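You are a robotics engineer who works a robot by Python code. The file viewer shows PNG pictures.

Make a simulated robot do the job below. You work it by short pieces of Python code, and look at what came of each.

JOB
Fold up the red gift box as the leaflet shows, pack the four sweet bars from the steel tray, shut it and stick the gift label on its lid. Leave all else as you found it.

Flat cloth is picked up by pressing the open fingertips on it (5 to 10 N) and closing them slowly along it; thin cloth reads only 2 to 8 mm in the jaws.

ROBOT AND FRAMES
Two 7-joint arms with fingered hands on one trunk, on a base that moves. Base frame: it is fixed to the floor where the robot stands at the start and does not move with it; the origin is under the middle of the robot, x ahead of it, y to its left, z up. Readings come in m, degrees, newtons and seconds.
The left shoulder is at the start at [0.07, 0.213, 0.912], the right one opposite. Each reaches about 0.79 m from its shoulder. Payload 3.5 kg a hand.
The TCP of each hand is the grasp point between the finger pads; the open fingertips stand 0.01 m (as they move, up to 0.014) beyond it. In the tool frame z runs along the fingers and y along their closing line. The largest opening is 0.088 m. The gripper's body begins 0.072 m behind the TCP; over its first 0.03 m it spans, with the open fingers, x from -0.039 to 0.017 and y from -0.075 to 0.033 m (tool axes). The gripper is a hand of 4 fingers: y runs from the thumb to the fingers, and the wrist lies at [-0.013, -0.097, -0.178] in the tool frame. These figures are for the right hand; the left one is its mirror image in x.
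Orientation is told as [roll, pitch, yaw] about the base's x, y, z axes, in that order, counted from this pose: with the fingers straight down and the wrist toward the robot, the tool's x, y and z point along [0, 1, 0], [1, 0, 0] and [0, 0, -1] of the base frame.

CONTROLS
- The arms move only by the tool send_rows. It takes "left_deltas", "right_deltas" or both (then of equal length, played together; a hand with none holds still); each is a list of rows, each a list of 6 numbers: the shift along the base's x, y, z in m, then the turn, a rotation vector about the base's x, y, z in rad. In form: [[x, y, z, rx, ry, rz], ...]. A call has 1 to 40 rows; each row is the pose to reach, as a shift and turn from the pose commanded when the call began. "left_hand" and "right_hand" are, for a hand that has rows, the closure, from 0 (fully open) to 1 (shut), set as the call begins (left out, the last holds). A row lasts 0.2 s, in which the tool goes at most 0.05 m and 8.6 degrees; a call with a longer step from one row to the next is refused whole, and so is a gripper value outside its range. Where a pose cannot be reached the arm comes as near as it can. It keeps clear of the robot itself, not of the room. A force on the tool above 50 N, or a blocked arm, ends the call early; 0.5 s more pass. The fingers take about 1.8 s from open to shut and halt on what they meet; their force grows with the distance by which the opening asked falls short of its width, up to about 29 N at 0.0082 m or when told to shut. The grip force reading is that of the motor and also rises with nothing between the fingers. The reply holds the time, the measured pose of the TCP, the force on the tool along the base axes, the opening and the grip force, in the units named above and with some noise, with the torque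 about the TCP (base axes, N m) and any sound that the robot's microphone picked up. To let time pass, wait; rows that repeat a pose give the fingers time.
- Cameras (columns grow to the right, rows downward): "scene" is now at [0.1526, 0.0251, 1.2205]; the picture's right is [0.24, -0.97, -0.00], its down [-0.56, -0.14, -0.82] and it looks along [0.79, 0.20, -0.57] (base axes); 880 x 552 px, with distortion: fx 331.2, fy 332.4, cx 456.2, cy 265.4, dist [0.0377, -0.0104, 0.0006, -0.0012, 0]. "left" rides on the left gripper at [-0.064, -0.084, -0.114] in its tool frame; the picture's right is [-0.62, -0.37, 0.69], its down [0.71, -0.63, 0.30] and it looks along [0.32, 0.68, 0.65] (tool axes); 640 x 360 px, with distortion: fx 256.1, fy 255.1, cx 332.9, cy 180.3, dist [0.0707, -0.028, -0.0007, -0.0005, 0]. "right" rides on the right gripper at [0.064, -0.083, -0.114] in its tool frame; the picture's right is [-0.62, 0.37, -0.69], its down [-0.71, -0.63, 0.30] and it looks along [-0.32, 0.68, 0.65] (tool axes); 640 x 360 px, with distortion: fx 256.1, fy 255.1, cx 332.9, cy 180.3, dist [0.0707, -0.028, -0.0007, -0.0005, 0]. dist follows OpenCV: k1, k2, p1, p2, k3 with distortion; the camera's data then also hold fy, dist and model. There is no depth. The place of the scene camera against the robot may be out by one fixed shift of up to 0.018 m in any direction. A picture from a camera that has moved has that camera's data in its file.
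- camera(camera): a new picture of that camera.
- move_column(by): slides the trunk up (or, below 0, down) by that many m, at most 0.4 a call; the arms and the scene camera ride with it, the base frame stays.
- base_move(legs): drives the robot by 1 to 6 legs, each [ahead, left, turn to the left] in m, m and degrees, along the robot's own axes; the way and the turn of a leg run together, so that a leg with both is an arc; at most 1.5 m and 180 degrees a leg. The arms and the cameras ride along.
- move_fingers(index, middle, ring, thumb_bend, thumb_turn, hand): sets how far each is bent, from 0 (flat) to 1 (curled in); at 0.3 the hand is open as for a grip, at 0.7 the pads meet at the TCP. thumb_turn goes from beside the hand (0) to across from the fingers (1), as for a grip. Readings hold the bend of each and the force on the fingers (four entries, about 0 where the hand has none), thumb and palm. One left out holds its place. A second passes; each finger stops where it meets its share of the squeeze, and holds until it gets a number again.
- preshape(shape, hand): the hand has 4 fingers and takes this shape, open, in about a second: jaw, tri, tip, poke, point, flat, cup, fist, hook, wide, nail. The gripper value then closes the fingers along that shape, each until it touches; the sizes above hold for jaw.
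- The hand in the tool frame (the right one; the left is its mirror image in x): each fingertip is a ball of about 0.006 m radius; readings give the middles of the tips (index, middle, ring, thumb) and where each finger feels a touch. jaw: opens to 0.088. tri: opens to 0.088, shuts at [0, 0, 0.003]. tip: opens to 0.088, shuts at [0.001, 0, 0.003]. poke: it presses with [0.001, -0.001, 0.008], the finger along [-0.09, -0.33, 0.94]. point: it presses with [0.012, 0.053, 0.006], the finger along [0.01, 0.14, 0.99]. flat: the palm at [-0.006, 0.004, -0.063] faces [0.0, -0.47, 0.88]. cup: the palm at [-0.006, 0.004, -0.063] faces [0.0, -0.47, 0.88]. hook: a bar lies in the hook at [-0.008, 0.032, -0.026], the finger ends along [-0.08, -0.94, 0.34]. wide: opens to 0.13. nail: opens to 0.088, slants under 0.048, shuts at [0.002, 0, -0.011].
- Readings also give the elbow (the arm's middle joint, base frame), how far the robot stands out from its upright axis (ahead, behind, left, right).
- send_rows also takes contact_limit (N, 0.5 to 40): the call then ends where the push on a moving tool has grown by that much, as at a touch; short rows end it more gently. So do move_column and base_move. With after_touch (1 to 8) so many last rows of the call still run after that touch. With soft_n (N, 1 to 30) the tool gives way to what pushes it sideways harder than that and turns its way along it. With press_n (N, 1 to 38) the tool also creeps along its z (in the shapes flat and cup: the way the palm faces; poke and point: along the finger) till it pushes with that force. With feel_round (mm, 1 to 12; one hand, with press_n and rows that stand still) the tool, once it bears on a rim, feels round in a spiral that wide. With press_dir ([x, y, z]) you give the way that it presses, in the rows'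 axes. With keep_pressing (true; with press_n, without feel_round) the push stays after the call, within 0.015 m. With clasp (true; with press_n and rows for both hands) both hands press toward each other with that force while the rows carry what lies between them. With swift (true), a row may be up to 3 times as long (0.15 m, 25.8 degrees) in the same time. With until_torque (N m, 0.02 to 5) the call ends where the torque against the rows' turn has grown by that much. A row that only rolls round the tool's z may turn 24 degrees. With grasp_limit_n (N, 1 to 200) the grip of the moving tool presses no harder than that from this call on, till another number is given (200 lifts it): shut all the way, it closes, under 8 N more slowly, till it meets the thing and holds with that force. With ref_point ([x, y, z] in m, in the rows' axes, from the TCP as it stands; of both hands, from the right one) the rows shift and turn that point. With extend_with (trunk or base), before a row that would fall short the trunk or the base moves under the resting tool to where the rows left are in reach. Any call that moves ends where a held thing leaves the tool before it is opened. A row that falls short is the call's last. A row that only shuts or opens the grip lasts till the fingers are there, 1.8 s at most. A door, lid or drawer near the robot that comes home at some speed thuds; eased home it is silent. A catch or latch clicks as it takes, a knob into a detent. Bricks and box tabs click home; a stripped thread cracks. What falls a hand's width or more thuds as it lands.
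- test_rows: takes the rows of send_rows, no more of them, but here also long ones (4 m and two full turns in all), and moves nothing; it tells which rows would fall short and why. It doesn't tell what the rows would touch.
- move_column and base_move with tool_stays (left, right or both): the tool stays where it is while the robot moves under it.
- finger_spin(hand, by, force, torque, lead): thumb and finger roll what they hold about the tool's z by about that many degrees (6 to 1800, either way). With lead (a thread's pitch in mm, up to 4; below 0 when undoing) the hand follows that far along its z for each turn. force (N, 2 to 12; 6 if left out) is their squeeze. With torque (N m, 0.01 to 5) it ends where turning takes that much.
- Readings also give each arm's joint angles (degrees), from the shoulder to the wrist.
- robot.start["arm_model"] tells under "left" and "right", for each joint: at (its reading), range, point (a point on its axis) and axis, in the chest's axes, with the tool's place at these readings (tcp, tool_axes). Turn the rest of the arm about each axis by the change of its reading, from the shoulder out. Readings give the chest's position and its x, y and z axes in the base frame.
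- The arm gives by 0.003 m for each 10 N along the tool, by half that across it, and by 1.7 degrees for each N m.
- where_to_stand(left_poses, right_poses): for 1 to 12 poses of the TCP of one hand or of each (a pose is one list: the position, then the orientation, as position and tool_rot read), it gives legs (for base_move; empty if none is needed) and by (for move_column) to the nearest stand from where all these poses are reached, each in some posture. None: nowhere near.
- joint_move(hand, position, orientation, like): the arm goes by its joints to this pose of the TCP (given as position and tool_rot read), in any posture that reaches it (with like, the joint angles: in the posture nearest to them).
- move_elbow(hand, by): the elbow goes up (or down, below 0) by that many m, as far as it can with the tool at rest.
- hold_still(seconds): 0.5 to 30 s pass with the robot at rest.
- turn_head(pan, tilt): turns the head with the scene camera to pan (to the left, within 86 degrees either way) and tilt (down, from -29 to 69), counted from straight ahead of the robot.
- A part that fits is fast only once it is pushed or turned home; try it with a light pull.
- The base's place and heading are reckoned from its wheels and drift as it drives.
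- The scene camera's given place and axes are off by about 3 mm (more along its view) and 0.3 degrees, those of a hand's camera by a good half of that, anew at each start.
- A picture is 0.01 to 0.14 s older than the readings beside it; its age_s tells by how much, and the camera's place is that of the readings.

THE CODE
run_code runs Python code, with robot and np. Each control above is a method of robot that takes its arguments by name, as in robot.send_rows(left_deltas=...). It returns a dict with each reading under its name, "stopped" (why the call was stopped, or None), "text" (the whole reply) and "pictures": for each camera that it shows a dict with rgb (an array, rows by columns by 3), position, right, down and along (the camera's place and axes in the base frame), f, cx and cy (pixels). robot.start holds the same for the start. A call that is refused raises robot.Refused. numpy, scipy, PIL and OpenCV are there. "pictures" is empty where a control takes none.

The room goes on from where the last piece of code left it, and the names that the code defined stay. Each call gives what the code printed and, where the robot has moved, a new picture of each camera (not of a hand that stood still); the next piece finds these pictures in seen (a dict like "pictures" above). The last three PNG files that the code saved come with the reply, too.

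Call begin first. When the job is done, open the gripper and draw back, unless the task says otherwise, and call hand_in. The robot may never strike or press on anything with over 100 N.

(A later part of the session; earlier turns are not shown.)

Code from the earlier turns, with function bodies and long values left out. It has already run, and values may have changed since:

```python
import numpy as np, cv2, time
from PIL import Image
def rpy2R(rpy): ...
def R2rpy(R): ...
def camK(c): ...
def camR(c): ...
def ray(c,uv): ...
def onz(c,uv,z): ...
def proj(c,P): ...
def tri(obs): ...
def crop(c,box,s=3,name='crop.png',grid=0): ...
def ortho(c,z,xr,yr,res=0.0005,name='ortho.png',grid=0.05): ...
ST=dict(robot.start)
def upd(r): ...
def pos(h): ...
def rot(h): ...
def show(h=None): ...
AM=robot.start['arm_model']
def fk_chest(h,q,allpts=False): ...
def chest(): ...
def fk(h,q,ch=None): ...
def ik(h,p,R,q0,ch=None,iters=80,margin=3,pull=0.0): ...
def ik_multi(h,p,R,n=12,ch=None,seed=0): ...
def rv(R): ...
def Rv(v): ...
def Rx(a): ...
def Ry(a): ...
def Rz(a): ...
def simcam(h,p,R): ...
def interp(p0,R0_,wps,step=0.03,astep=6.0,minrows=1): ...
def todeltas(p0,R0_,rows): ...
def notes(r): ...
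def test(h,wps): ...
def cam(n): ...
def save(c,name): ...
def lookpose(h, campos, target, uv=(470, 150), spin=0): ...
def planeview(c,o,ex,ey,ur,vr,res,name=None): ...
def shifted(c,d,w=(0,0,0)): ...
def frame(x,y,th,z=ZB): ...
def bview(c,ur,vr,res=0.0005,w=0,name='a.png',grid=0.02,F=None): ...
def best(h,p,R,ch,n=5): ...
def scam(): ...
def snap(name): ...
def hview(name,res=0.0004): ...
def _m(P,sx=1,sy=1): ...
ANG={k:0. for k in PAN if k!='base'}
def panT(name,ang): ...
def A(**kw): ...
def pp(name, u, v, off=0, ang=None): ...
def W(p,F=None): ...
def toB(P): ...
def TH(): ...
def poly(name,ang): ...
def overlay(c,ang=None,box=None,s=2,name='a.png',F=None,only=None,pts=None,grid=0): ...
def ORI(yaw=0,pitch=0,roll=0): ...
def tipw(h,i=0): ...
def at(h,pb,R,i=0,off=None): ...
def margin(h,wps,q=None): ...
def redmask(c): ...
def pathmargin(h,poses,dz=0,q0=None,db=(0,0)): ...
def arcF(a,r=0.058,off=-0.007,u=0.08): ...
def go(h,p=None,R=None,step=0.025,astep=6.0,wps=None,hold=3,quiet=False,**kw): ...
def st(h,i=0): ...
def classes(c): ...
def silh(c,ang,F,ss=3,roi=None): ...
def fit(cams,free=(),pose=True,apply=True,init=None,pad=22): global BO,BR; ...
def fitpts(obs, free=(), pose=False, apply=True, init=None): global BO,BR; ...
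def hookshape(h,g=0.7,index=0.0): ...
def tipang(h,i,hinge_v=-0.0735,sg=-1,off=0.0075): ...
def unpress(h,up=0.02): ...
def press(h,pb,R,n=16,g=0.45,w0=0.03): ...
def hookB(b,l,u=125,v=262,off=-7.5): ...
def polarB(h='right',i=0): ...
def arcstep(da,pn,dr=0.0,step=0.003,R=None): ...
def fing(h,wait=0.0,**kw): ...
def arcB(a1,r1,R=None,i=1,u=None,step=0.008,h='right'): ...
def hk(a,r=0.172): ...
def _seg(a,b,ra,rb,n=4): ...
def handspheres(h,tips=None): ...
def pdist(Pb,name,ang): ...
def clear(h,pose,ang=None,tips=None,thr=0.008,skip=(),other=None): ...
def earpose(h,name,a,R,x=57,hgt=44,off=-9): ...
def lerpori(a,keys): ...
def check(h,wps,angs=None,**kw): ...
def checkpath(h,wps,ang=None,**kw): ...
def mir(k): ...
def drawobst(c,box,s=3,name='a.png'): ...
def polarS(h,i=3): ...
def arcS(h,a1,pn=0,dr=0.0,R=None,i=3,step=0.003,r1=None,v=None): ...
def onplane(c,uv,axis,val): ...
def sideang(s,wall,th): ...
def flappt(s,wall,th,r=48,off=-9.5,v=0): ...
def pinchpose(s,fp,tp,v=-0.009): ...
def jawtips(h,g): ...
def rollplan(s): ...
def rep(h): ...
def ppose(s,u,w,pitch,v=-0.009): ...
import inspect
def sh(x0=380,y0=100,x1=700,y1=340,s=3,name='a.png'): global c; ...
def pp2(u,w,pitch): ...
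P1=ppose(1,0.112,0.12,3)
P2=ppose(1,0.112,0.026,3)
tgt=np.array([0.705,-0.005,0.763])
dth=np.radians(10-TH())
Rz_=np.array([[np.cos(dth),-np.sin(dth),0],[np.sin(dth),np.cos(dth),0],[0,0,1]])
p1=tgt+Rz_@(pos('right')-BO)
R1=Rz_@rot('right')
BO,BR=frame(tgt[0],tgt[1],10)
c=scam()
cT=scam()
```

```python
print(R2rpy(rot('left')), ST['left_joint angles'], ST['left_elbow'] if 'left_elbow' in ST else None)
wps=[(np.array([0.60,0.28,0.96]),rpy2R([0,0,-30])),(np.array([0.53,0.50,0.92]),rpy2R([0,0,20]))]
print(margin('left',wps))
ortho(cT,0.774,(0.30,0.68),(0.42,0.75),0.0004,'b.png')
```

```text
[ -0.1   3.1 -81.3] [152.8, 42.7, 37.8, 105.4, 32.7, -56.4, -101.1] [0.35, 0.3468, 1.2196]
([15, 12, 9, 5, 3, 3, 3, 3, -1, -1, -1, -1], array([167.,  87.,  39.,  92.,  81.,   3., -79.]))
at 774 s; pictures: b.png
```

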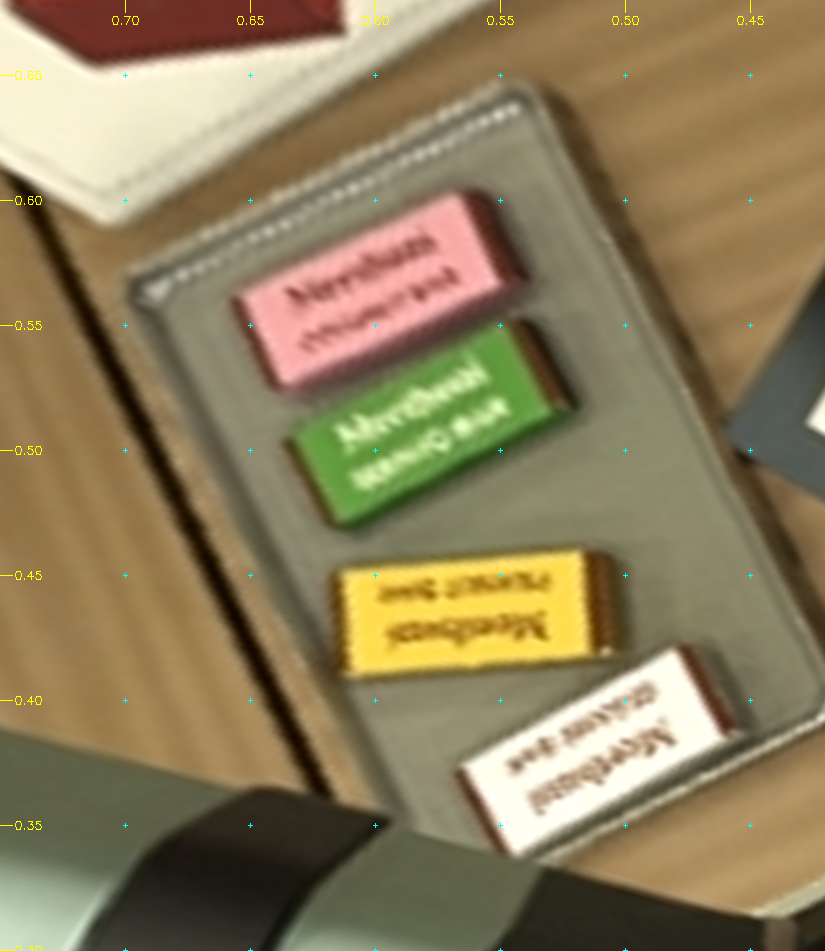

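```python
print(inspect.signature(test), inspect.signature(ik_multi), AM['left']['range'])
print(test('left',wps=wps))
for nm,p,y in (('over',[0.53,0.50,0.92],20),('pink',[0.566,0.60,0.775],25),('white',[0.38,0.515,0.775],28),('yellow',[0.435,0.565,0.775],3),('box0',W([0,0,0.015]),5),('box-85',W([0,0,0.015]),-85),('box-85b',W([0.07,0,0.015]),-85),('box-85c',W([-0.07,0,0.015]),-85)):
    print(nm); print(ik_multi('left',np.array(p),rpy2R([0,0,y])))
```

```text
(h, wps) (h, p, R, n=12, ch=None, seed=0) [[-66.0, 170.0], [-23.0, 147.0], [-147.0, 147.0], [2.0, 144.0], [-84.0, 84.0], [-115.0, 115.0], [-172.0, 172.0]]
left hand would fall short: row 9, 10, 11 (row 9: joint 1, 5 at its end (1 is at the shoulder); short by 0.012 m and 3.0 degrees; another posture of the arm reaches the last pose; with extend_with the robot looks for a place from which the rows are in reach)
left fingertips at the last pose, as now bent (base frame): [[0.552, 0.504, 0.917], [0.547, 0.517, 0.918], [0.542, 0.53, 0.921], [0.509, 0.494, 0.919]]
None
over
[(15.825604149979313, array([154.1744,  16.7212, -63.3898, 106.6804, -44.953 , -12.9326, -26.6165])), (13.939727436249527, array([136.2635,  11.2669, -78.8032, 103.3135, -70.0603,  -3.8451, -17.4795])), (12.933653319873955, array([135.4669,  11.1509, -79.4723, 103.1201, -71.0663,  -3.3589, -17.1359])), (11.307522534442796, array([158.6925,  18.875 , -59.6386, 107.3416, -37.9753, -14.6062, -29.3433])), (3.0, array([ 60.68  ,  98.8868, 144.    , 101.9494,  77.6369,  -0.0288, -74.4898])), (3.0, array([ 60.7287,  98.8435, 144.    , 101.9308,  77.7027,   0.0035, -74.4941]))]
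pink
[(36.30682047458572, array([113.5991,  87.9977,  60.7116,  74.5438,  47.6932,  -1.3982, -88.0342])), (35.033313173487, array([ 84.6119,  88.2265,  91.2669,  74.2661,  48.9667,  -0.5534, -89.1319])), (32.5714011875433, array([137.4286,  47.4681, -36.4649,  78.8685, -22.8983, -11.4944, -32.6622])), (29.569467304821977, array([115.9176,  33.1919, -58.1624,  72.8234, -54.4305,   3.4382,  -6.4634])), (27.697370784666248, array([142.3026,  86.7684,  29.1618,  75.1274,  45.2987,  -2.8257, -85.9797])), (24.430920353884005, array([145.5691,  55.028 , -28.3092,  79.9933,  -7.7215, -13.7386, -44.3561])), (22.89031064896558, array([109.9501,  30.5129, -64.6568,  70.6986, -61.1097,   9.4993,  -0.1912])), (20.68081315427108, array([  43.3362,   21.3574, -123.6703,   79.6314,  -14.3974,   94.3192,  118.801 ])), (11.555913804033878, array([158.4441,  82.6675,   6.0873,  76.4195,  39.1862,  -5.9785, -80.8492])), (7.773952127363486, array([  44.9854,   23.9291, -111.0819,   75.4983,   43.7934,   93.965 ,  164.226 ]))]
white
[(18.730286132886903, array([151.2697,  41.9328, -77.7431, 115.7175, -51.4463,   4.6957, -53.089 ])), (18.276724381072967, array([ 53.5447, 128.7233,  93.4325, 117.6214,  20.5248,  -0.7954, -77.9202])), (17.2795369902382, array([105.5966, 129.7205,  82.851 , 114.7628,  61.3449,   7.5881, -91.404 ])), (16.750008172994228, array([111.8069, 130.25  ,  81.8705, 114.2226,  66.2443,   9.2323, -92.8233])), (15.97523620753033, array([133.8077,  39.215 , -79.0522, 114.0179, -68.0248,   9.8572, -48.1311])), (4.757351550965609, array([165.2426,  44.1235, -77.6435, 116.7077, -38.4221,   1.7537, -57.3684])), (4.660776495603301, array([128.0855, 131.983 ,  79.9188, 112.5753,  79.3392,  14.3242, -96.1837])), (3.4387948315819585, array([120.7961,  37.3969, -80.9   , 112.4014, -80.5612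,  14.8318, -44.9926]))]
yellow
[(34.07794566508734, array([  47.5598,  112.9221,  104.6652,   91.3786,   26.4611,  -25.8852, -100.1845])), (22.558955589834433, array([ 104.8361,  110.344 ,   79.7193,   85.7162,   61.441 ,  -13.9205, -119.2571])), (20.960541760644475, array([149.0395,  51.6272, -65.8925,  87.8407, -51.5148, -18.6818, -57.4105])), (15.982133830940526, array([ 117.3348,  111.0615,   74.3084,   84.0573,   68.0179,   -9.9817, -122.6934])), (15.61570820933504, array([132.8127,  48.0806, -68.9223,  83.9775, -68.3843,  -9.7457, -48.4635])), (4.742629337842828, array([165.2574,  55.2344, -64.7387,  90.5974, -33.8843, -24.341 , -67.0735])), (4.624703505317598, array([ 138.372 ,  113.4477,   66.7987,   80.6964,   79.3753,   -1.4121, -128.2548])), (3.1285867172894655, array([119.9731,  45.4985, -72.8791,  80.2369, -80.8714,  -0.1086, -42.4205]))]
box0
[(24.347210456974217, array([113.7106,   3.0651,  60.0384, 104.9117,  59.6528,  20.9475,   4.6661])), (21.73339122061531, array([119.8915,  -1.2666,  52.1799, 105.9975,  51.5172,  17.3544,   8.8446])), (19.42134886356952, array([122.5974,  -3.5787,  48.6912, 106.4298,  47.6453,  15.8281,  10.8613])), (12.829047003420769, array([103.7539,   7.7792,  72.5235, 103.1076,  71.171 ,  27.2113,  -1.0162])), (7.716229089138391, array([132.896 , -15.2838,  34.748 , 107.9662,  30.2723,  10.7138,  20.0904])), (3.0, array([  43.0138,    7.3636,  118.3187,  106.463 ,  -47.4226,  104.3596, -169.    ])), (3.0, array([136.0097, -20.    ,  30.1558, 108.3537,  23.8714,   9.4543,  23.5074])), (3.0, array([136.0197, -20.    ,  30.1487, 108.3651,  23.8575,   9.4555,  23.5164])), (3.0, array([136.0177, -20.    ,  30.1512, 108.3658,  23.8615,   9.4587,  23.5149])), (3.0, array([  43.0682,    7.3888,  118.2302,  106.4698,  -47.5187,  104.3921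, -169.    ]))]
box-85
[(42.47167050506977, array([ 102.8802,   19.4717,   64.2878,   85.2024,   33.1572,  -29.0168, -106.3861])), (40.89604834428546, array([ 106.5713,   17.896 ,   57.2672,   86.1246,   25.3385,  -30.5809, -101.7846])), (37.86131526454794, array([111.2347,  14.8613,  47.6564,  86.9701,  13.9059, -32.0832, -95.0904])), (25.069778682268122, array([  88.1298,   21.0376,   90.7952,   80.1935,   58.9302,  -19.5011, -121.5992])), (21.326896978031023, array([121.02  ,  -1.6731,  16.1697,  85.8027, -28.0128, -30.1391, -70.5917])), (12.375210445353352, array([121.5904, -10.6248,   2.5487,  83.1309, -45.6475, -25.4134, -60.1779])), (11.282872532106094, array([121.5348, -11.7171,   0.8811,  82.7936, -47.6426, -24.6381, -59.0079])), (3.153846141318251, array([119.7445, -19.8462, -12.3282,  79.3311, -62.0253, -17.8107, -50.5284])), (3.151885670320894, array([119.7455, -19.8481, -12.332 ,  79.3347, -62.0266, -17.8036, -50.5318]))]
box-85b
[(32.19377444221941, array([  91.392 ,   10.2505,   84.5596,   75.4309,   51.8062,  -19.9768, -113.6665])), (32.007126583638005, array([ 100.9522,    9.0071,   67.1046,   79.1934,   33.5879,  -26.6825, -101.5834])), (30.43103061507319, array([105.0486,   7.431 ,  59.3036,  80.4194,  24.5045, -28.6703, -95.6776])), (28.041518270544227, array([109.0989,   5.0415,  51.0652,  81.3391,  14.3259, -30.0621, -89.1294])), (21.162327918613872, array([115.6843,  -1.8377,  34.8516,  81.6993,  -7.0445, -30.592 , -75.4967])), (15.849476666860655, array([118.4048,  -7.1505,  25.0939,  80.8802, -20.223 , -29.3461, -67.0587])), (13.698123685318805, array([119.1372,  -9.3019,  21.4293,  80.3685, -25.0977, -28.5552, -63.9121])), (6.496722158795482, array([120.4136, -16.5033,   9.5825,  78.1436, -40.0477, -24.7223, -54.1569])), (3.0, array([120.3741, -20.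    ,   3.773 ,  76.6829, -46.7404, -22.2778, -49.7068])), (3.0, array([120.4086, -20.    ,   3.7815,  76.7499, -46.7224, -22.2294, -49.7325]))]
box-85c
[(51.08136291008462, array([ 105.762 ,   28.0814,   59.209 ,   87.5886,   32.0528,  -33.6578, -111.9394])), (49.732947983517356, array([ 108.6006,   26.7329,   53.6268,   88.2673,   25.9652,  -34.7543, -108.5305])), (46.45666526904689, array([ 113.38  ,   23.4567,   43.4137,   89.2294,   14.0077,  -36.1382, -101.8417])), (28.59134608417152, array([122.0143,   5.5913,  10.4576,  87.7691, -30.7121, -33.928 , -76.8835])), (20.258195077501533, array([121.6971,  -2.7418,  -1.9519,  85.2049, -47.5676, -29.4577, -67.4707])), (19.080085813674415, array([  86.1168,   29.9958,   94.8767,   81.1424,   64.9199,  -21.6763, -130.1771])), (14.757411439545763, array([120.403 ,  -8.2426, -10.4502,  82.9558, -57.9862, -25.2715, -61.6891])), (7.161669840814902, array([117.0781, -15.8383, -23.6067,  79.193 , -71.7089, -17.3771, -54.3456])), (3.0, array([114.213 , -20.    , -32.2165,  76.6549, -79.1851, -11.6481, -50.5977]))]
at 774 s; pictures: scene
```

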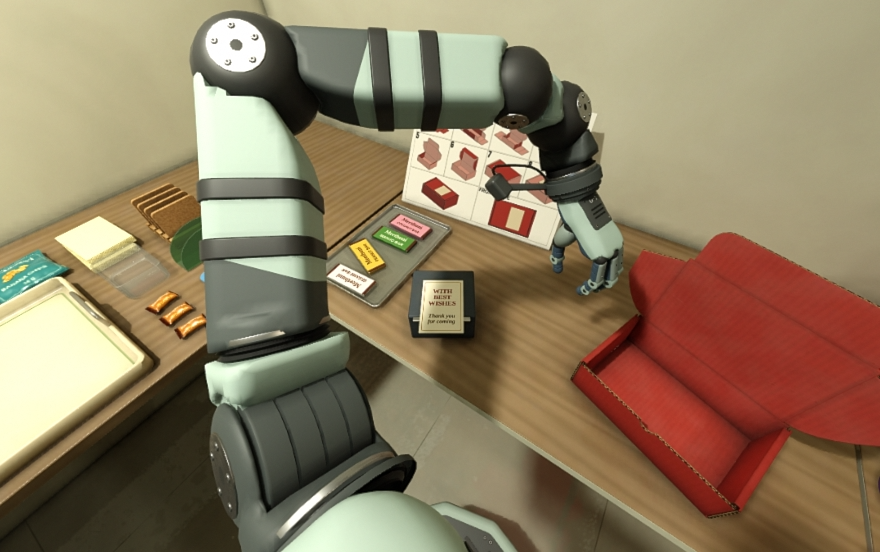

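```python
go('left',np.array([0.62,0.20,0.92]))
r=upd(robot.move_column(by=0.05,tool_stays='both')); print(notes(r))
r=upd(robot.move_elbow(hand='left',by=-0.10)); print(notes(r),ST['left_joint angles'],ST['left_elbow'])
wps=[(np.array([0.60,0.33,0.90]),rpy2R([0,0,-30])),(np.array([0.53,0.52,0.88]),rpy2R([0,0,20]))]
print(margin('left',wps)); test('left',wps)
```

```text
[]
[] [110.5, 58.0, 82.1, 104.3, 68.9, -35.5, -125.4] [0.3868, 0.4016, 1.134]
([16, 17, 18, 19, 20, 20, 20, 19, 18, 18, 17, 18], array([109., 100.,  84., 100.,  66.,   7., -83.]))
every row is in reach
left fingertips at the last pose, as now bent (base frame): [[0.551, 0.522, 0.876], [0.546, 0.535, 0.877], [0.542, 0.548, 0.88], [0.509, 0.512, 0.878]]
at 779 s; pictures: scene, left
```

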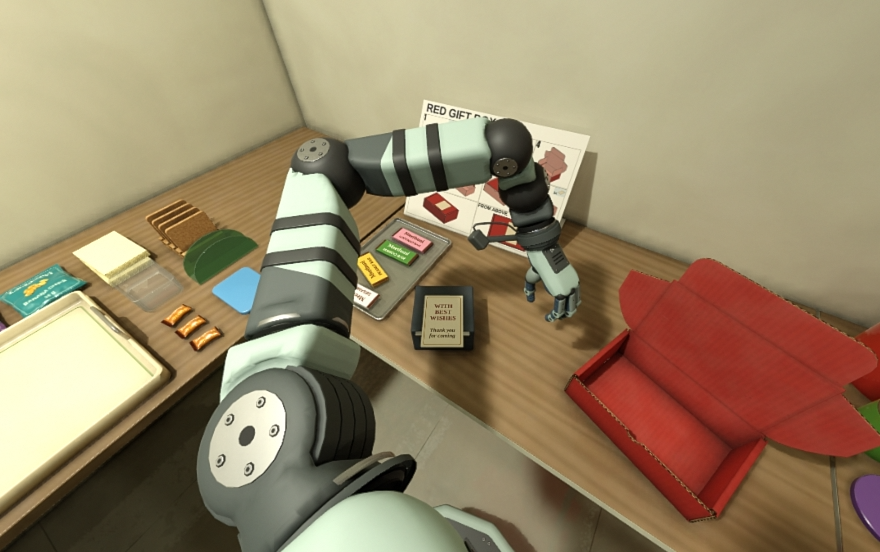

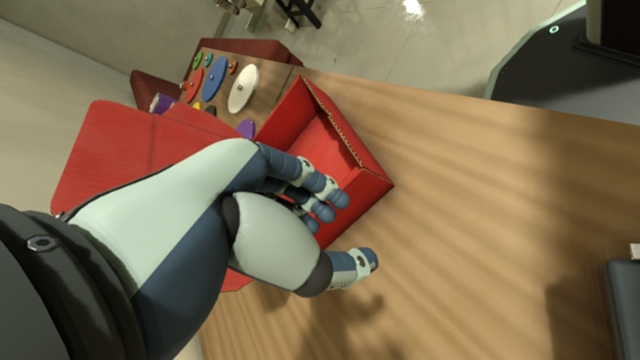

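```python
go('left',wps=[(np.array([0.60,0.33,0.90]),rpy2R([0,0,-30])),(np.array([0.55,0.55,0.87]),rpy2R([0,0,20]))],left_hand=0.35)
c1=cam('left')
go('left',np.array([0.47,0.62,0.85]),rpy2R([0,0,20])); c2=cam('left')
Image.fromarray(np.vstack([c1['rgb'],c2['rgb']])).resize((1280,1440),Image.LANCZOS).save('a.png'); print(ST['left_joint angles'])
```

```text
[111.6, 102.1, 77.9, 75.8, 62.2, -4.3, -106.8]
at 786 s; pictures: scene, left, a.png
```

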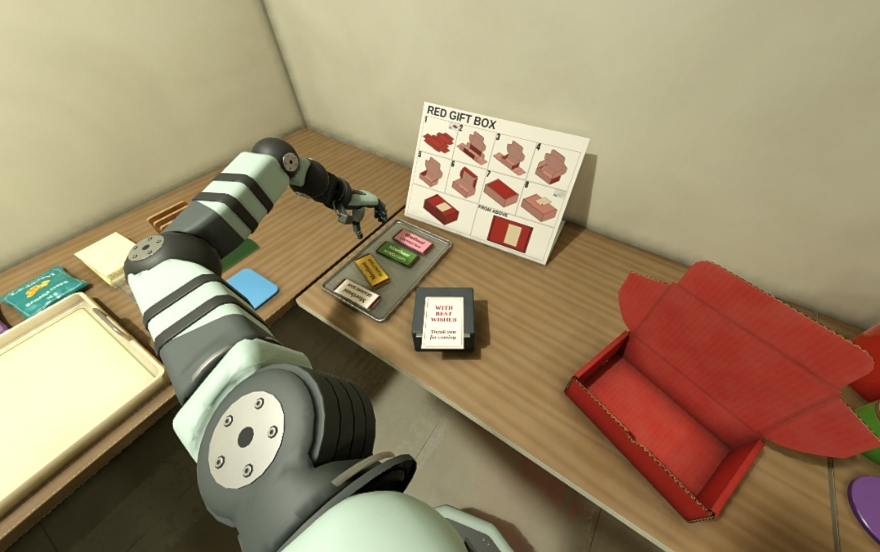

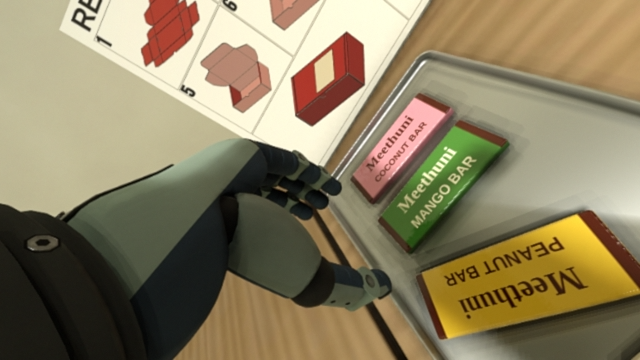

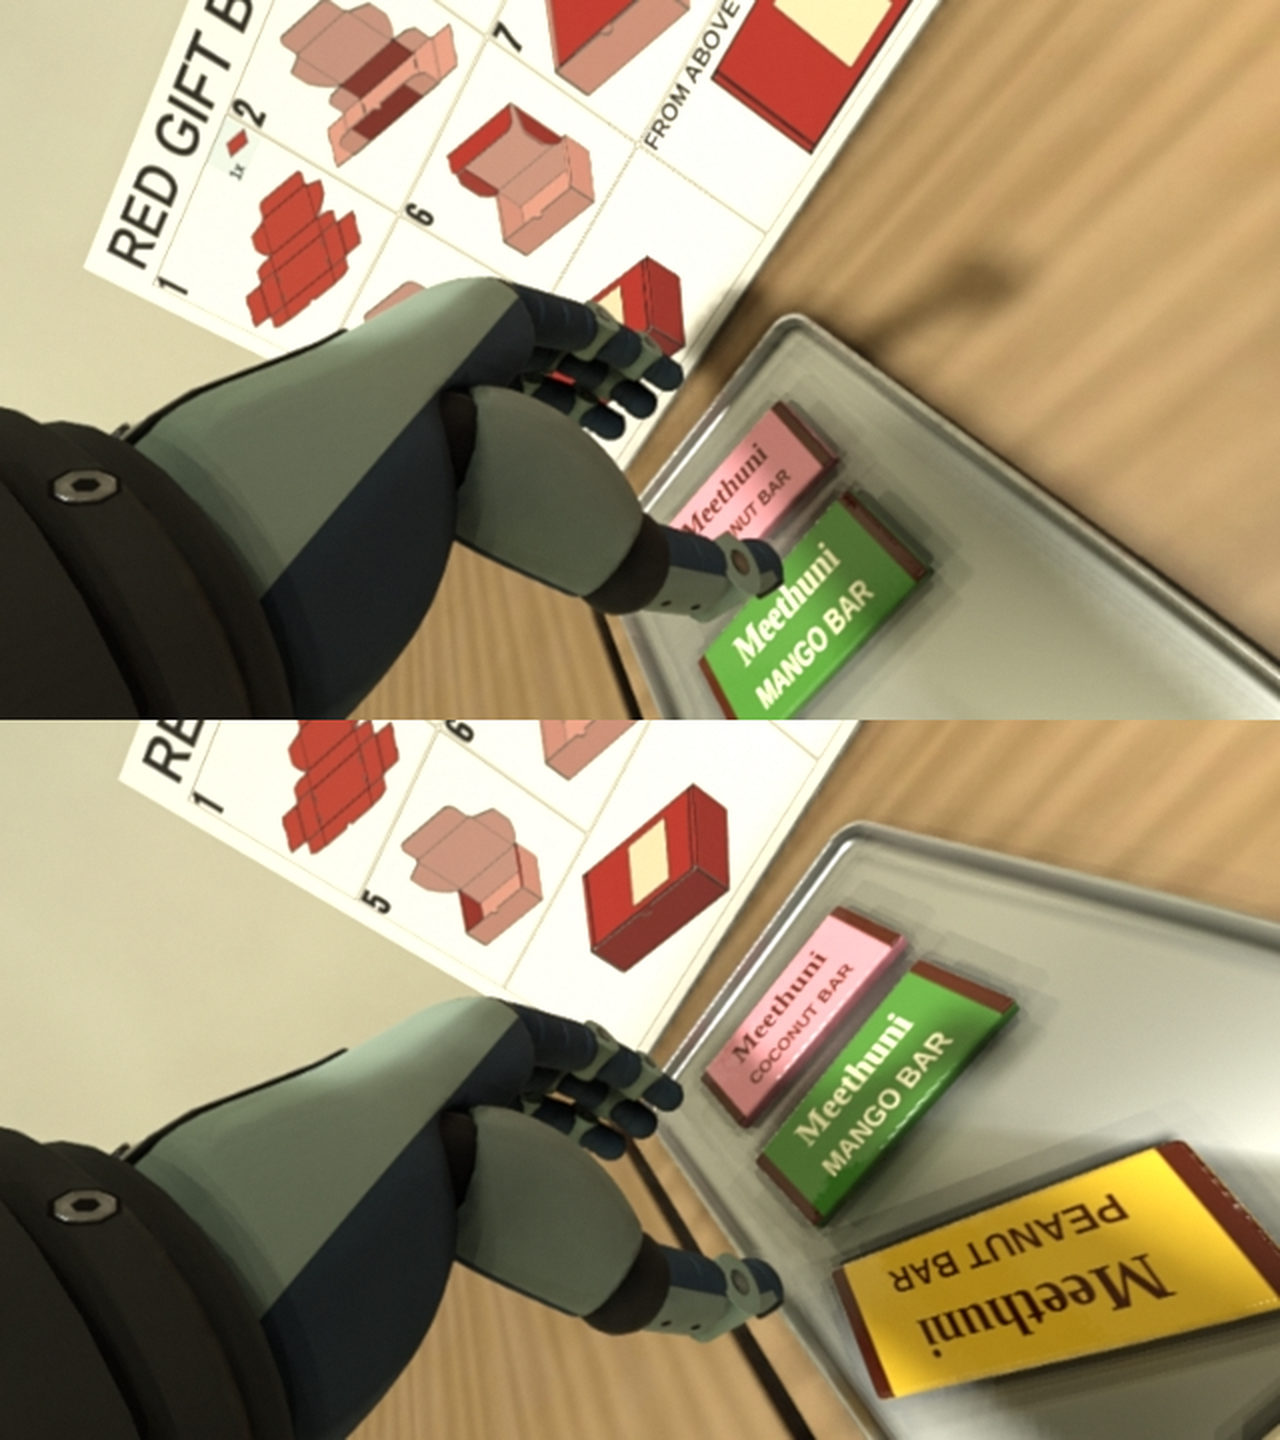

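```python
print(tri([(c1,(778/2,404/2)),(c2,(836/2,(908-720)/2))]))
print(tri([(c1,(848/2,492/2)),(c2,(920/2,(961-720)/2))]))
print(tri([(c1,(700/2,658/2)),(c2,(757/2,(1158-720)/2))]))
print(tri([(c1,(927/2,570/2)),(c2,(1016/2,(1002-720)/2))]))
cT=scam()
ims=[ortho(c_,0.772,(0.32,0.64),(0.45,0.70),0.0005,'t.png',0.02) for c_ in (c1,c2,cT)]
ims=[]
for c_ in (c1,c2,cT):
    ortho(c_,0.772,(0.32,0.64),(0.45,0.70),0.0005,'t.png',0.04); ims.append(np.array(Image.open('t.png')))
Image.fromarray(np.hstack(ims)).save('a.png')
```

```text
(array([0.6048, 0.5689, 0.7697]), [0.0002, 0.0002])
(array([0.5535, 0.5492, 0.7686]), [0.0002, 0.0002])
(array([0.5046, 0.6463, 0.767 ]), [0.0, 0.0])
(array([0.5183, 0.5304, 0.7675]), [0.0006, 0.0006])
at 786 s; pictures: t.png, a.png
```

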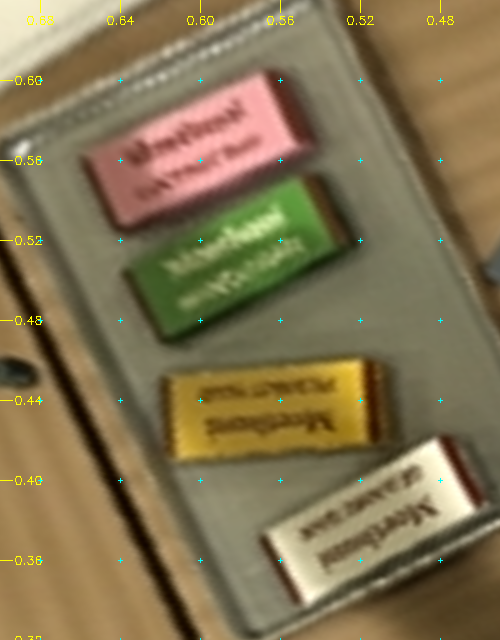

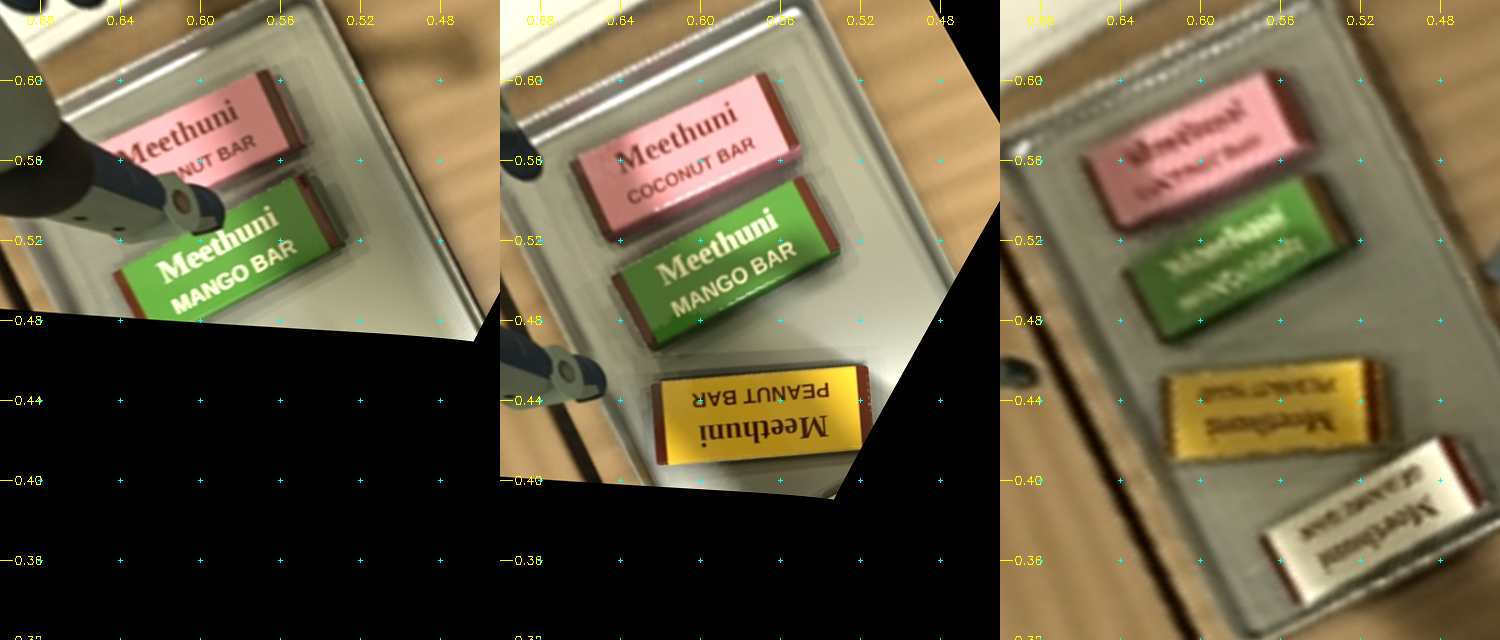

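```python
BAR={'pink':(0.565,0.607,25),'green':(0.511,0.588,26.8),'yellow':(0.4333,0.5696,4.2),'white':(0.378,0.519,28.4)}
def barframe(b):
    x,y,a=BAR[b]; a=np.radians(a); return np.array([x,y,0.7615]),np.array([np.cos(a),np.sin(a),0]),np.array([-np.sin(a),np.cos(a),0])
def bartips(b):
    o,e1,e2=barframe(b)
    print('tips(across,along,up) mm',[np.round([(tipw('left',i)-o)@e*1000 for e in (e1,e2,np.array([0,0,1]))],1).tolist() for i in range(4)],'w',ST['left_gripper_width'],'ff',ST['left_finger forces'],'F',ST['left_ft_force'])
def overbar(b,tg=0.0285,g=0.40,z=0.795):
    o,e1,e2=barframe(b); R=rpy2R([0,0,BAR[b][2]])
    go('left',wps=[(np.array([o[0],o[1],0.85]),R)],left_hand=g)
    p=o+e1*0.004-e2*0.003; p[2]=z; go('left',p,R,step=0.012,hold=4)
    d=-tg-(tipw('left',3)-o)@e1
    go('left',pos('left')+e1*d,R); bartips(b)
overbar('pink'); print(ST['left_joint angles'])
c1=cam('left'); Image.fromarray(c1['rgb']).resize((1280,720),Image.LANCZOS).save('a.png')
```

```text
tips(across,along,up) mm [[36.4, -7.1, 30.1], [36.8, 6.5, 30.7], [38.0, 20.5, 33.4], [-28.0, -3.1, 30.5]] w 0.0526 ff [0.0, 0.0, 0.0, 0.0, 0.0, 0.1] F [0.4, 0.1, -0.3]
[102.4, 86.5, 63.8, 72.7, 39.2, -3.2, -86.0]
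at 790 s; pictures: scene, left, a.png
```

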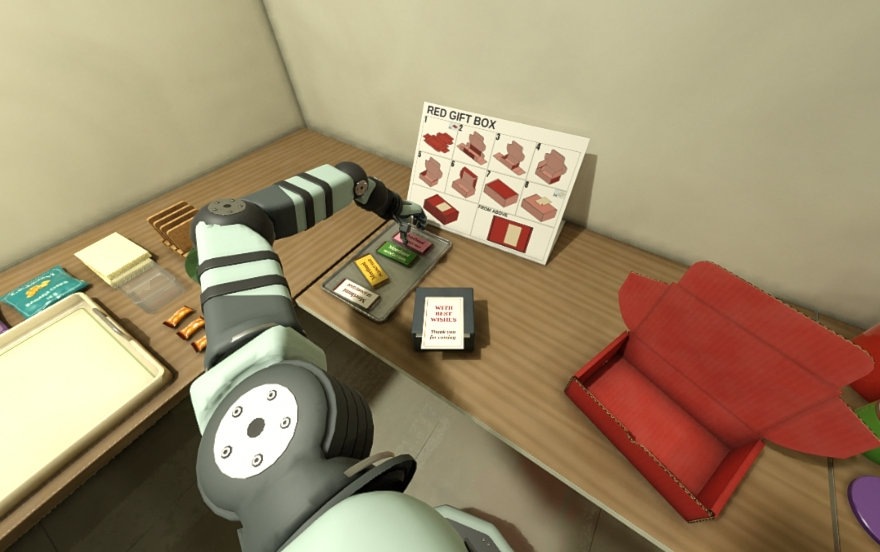

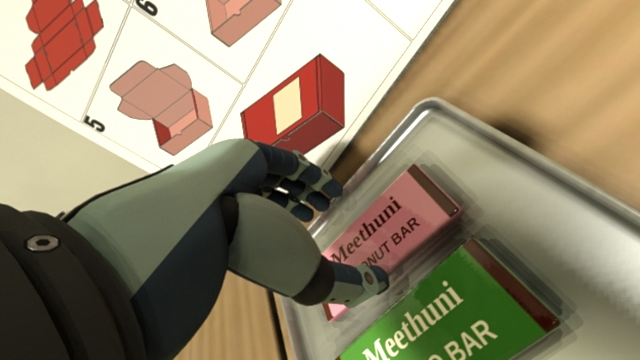

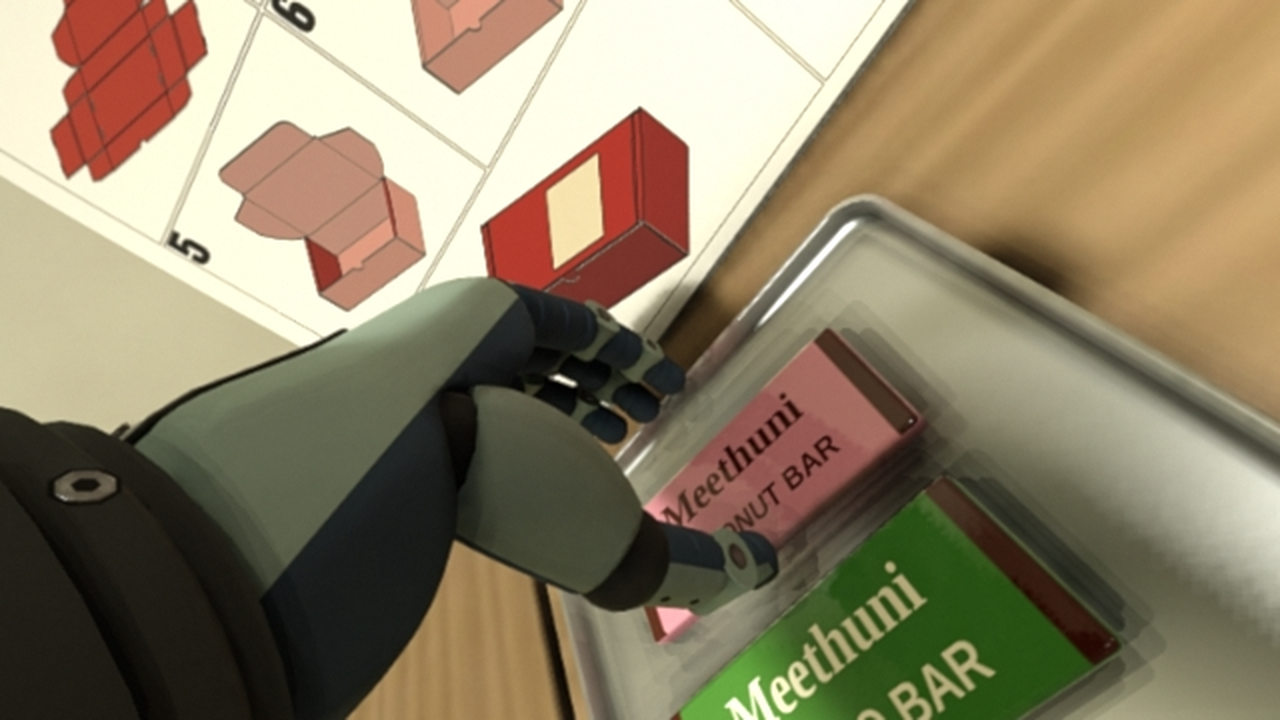

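```python
def barview(c,b,z=0.7695,name='a.png'):
    o,e1,e2=barframe(b); o=o.copy(); o[2]=z
    Rb=np.column_stack([-e2,e1,[0,0,1]])
    im=bview(c,(-0.09,0.09),(-0.09,0.07),0.0002,0,None,0.01,F=(o,Rb))
    for i in range(4):
        q=(tipw('left',i)-o)@Rb; cv2.circle(im,(int((q[0]+0.09)/0.0002),int((0.07-q[1])/0.0002)),30,(255,0,0),1)
    Image.fromarray(im).save(name)
barview(c1,'pink')
```

```text
at 790 s; pictures: a.png
```

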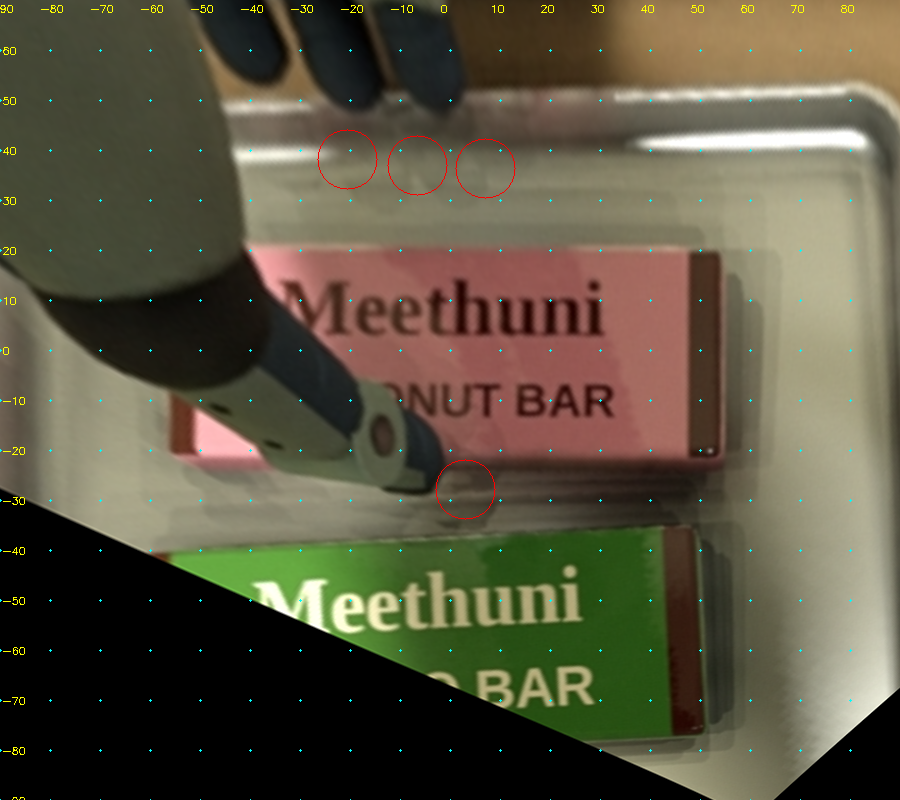

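```python
def adj(b,tg):
    o,e1,e2=barframe(b); d=-tg-(tipw('left',3)-o)@e1; go('left',pos('left')+e1*d); bartips(b)
def grabbar(b):
    p=pos('left').copy(); p[2]=0.780; go('left',p,step=0.008,hold=2)
    p[2]=0.766; r=go('left',p,step=0.0015,contact_limit=3.0,hold=0); bartips(b); print(pos('left'))
    go('left',pos('left')+[0,0,0.0005],hold=2); 
    r=go('left',left_hand=0.75,grasp_limit_n=9,hold=7); bartips(b)
go('left',left_hand=0.45,hold=4); adj('pink',0.0295)
grabbar('pink')
```

```text
tips(across,along,up) mm [[29.6, -7.1, 28.1], [29.2, 7.2, 30.0], [29.5, 21.4, 32.1], [-31.0, -2.7, 28.5]] w 0.0482 ff [0.0, 0.1, 0.0, 0.0, 0.0, 0.1] F [0.3, 0.0, 0.7]
left ["stopped in row 8 (left hand): the force on the tool changed by as much as was asked; the commanded pose now lies on the row's line, as far along as the tool got"]
tips(across,along,up) mm [[30.1, -7.7, 8.5], [29.7, 6.6, 10.4], [30.0, 20.8, 12.5], [-31.0, -3.2, 9.3]] w 0.0483 ff [0.1, 0.1, 0.0, 0.0, 0.6, 0.0] F [-0.1, -0.3, 0.8]
[0.5665 0.6041 0.7742]
tips(across,along,up) mm [[21.8, -7.4, 9.8], [21.6, 6.0, 9.3], [21.9, 20.2, 12.1], [-29.1, -2.8, 9.2]] w 0.0347 ff [5.3, 2.9, 1.3, 0.0, 9.1, 0.1] F [0.4, 0.7, 2.1]
at 798 s; pictures: scene, left
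```

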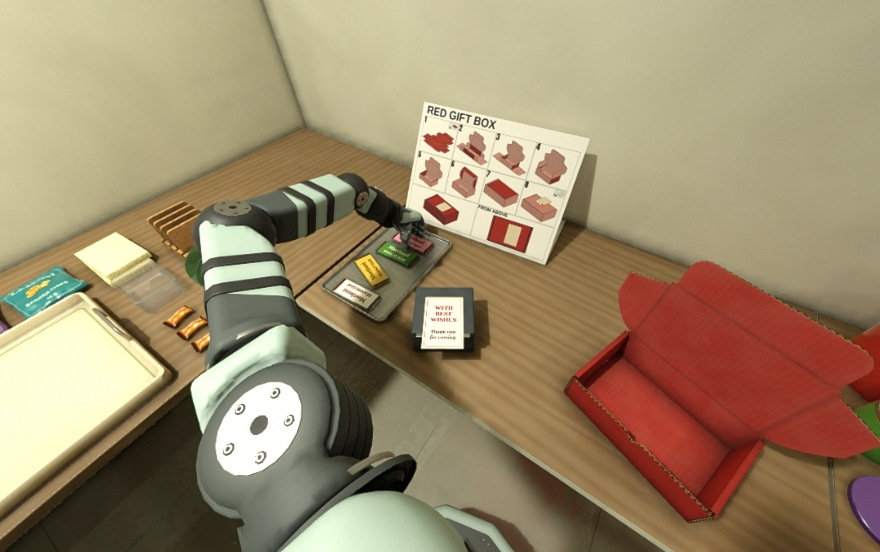

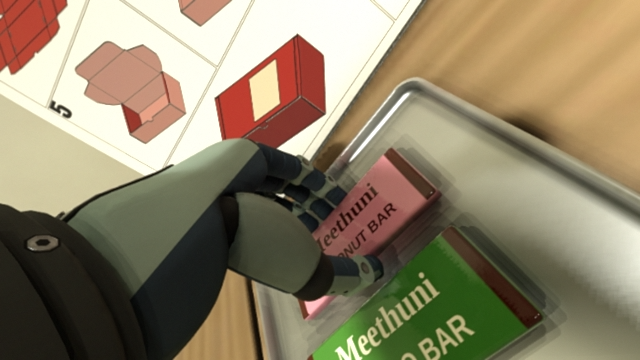

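```python
go('left',pos('left')+[0,0,0.02],step=0.004); bartips('pink')
go('left',pos('left')+[0,0,0.04],step=0.008); bartips('pink')
r=upd(robot.hold_still(seconds=1)); print(ST['left_ft_force'])
c1=cam('left'); Image.fromarray(c1['rgb']).resize((1280,720),Image.LANCZOS).save('a.png')
```

```text
tips(across,along,up) mm [[23.6, -6.9, 30.8], [23.5, 7.4, 28.8], [22.1, 21.0, 33.9], [-26.8, -0.7, 30.3]] w 0.0361 ff [5.4, 3.3, 1.1, 0.0, 9.0, 0.0] F [-0.1, 0.6, 0.0]
tips(across,along,up) mm [[24.2, -8.6, 70.1], [23.8, 5.7, 69.4], [22.7, 19.3, 73.2], [-27.2, -3.5, 69.6]] w 0.0364 ff [5.4, 3.0, 0.8, 0.0, 8.7, 0.0] F [0.1, 0.9, 0.0]
[1.0, 0.0, 0.3]
at 803 s; pictures: scene, left, a.png
```

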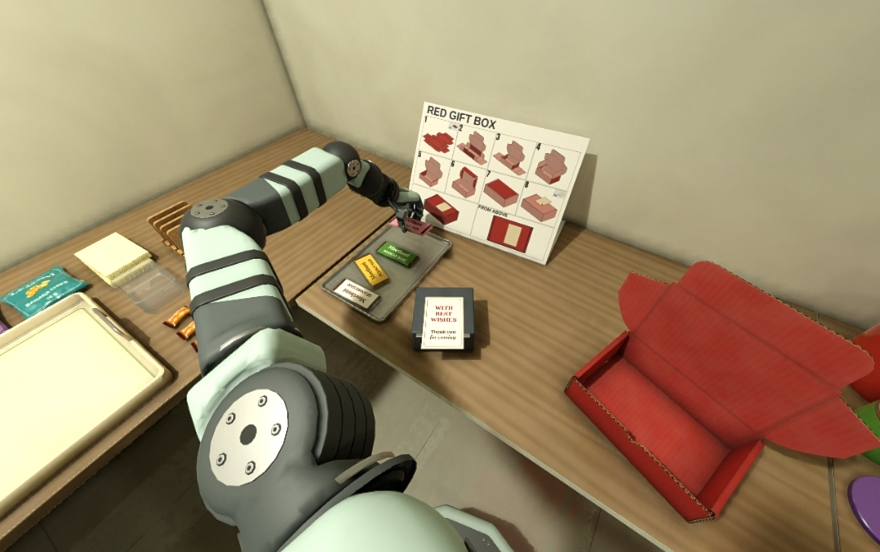

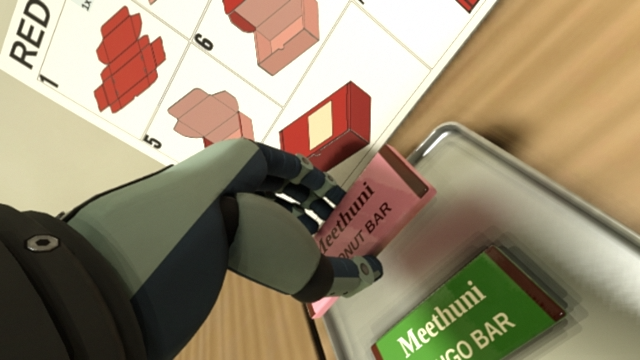

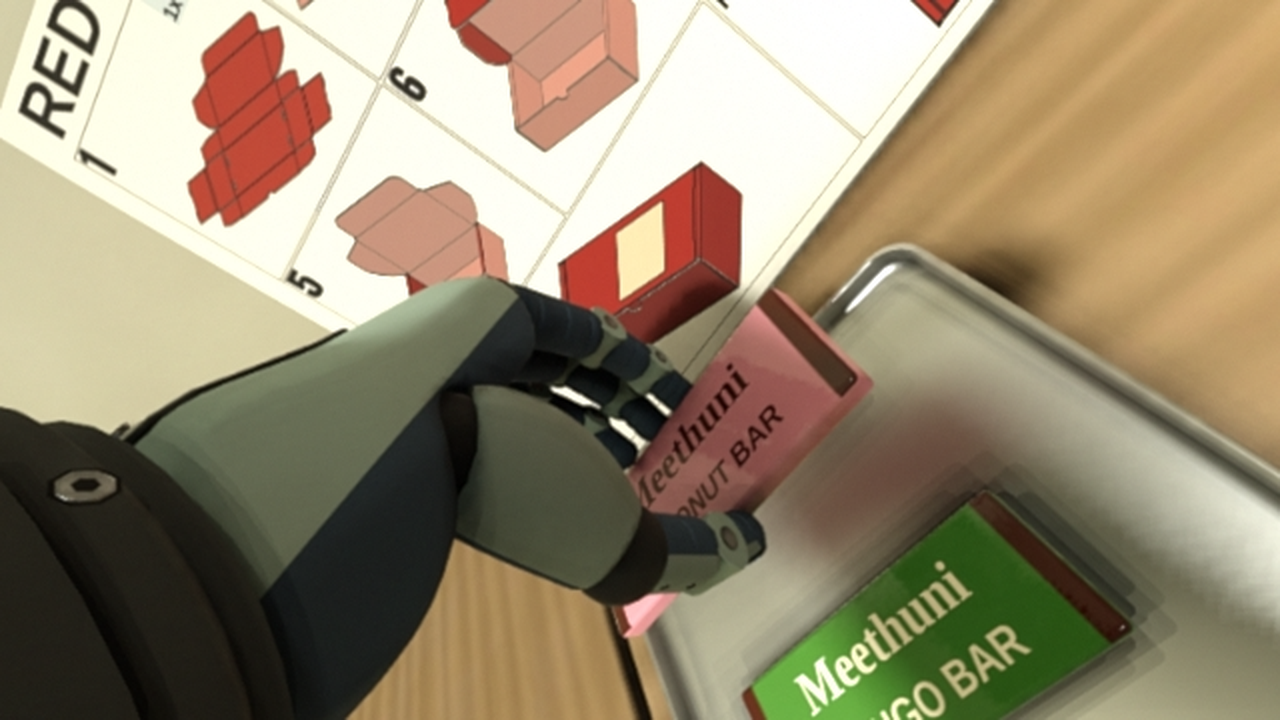

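```python
def carry(u):
    p=pos('left').copy(); p[2]=0.895
    wps=[(p,rot('left')),(np.array([0.59,0.36,0.905]),rpy2R([0,0,-25])),(W([-0.17,-0.03,0.135]),ORI(-90,0)),(W([u,-0.003,0.115]),ORI(-90,0))]
    return wps
wps=carry(0.04); print(checkpath('left',wps+[(W([0.04,-0.003,0.012]),ORI(-90,0))],tips=jawtips('left',0.55)))
upd(robot.turn_head(pan=10,tilt=55))
go('left',wps=wps,step=0.02,astep=5); rep('left'); print(ST['left_joint angles'])
c=scam(); fit([c],free=('lid',)); sh(300,80,640,340)
```

```text
({'middletip-base': 3.0, 'thumbtip-base': 3.5, 'ringtip-base': 6.0, 'indextip-base': 3.0, 'middletip-table': 6.0, 'thumbtip-table': 6.5, 'indextip-table': 6.0}, [28, 22, 20, 19, 18, 18, 18, 18, 19, 22, 24, 26, 27, 28, 29, 29, 31, 33, 34, 35, 36, 37, 38, 37, 36])
mid [ 65.    5.8 114. ] thumb [ 15.4  -2.8 112.9] w 0.0351 ff [4.9, 3.0, 1.2, 0.0, 8.7, 0.0] F [ 0.1 -0.5 -0.9]
[102.1, 15.8, 78.3, 83.0, 46.8, -27.2, -106.7]
fit: shift(box mm) [-0.7  0.4] turn 0.55 {'lid': np.float64(-5.7)} cost 472.0
at 815 s; pictures: scene, left, a.png
```

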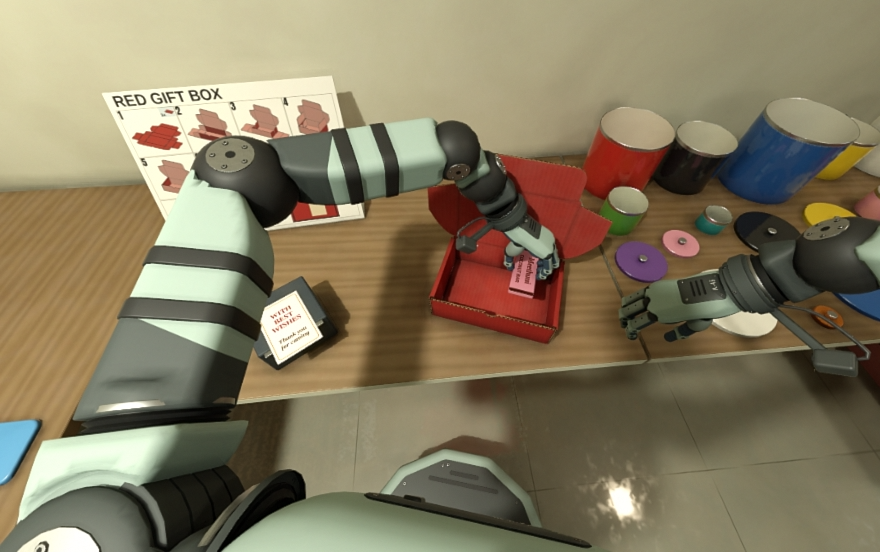

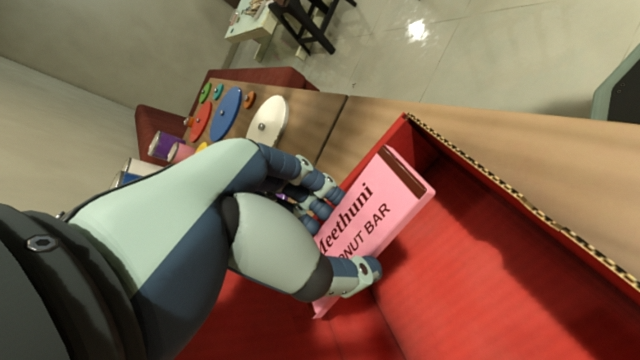

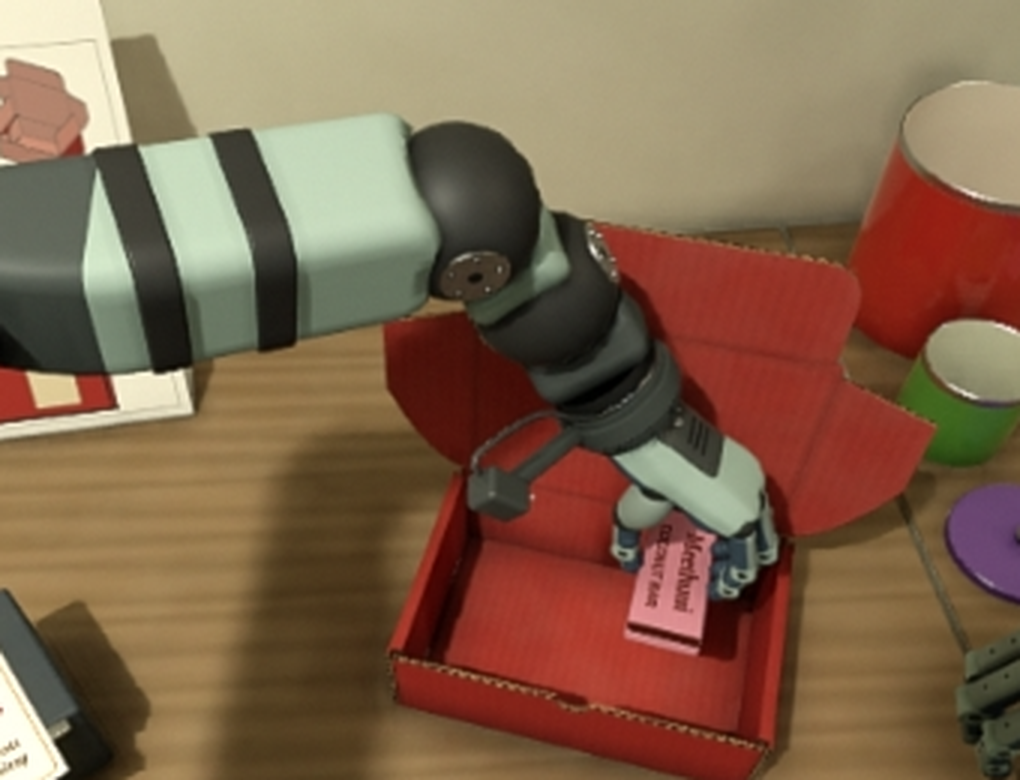

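```python
def putbar(u,w,v=0.002):
    go('left',W([u,v,w+0.018]),ORI(-90,0),step=0.012,hold=2)
    r=go('left',W([u,v,w-0.004]),ORI(-90,0),step=0.002,contact_limit=2.5,hold=0); rep('left'); print(toB(pos('left')))
    go('left',left_hand=0.45,hold=6); rep('left')
    go('left',W([u,v,0.05]),step=0.008,hold=1); go('left',wps=[(W([u,-0.003,0.115]),ORI(-90,0)),(W([-0.10,-0.02,0.125]),ORI(-90,0))],step=0.025)
putbar(0.04,0.0095); sh(300,80,640,340)
```

```text
left ["stopped in row 9 (left hand): the force on the tool changed by as much as was asked; the commanded pose now lies on the row's line, as far along as the tool got"]
mid [64.5  9.6 12.4] thumb [14.4  1.5 11.5] w 0.0346 ff [5.4, 3.0, 3.4, 0.1, 8.2, 0.1] F [ 1.  -0.3  0.3]
[0.0403 0.0008 0.0155]
mid [69.1 10.3 11.3] thumb [ 7.8  0.9 12.1] w 0.0491 ff [0.1, 0.1, 0.0, 0.0, 0.0, 0.0] F [-0.4 -0.6 -0.8]
at 825 s; pictures: scene, left, a.png
```

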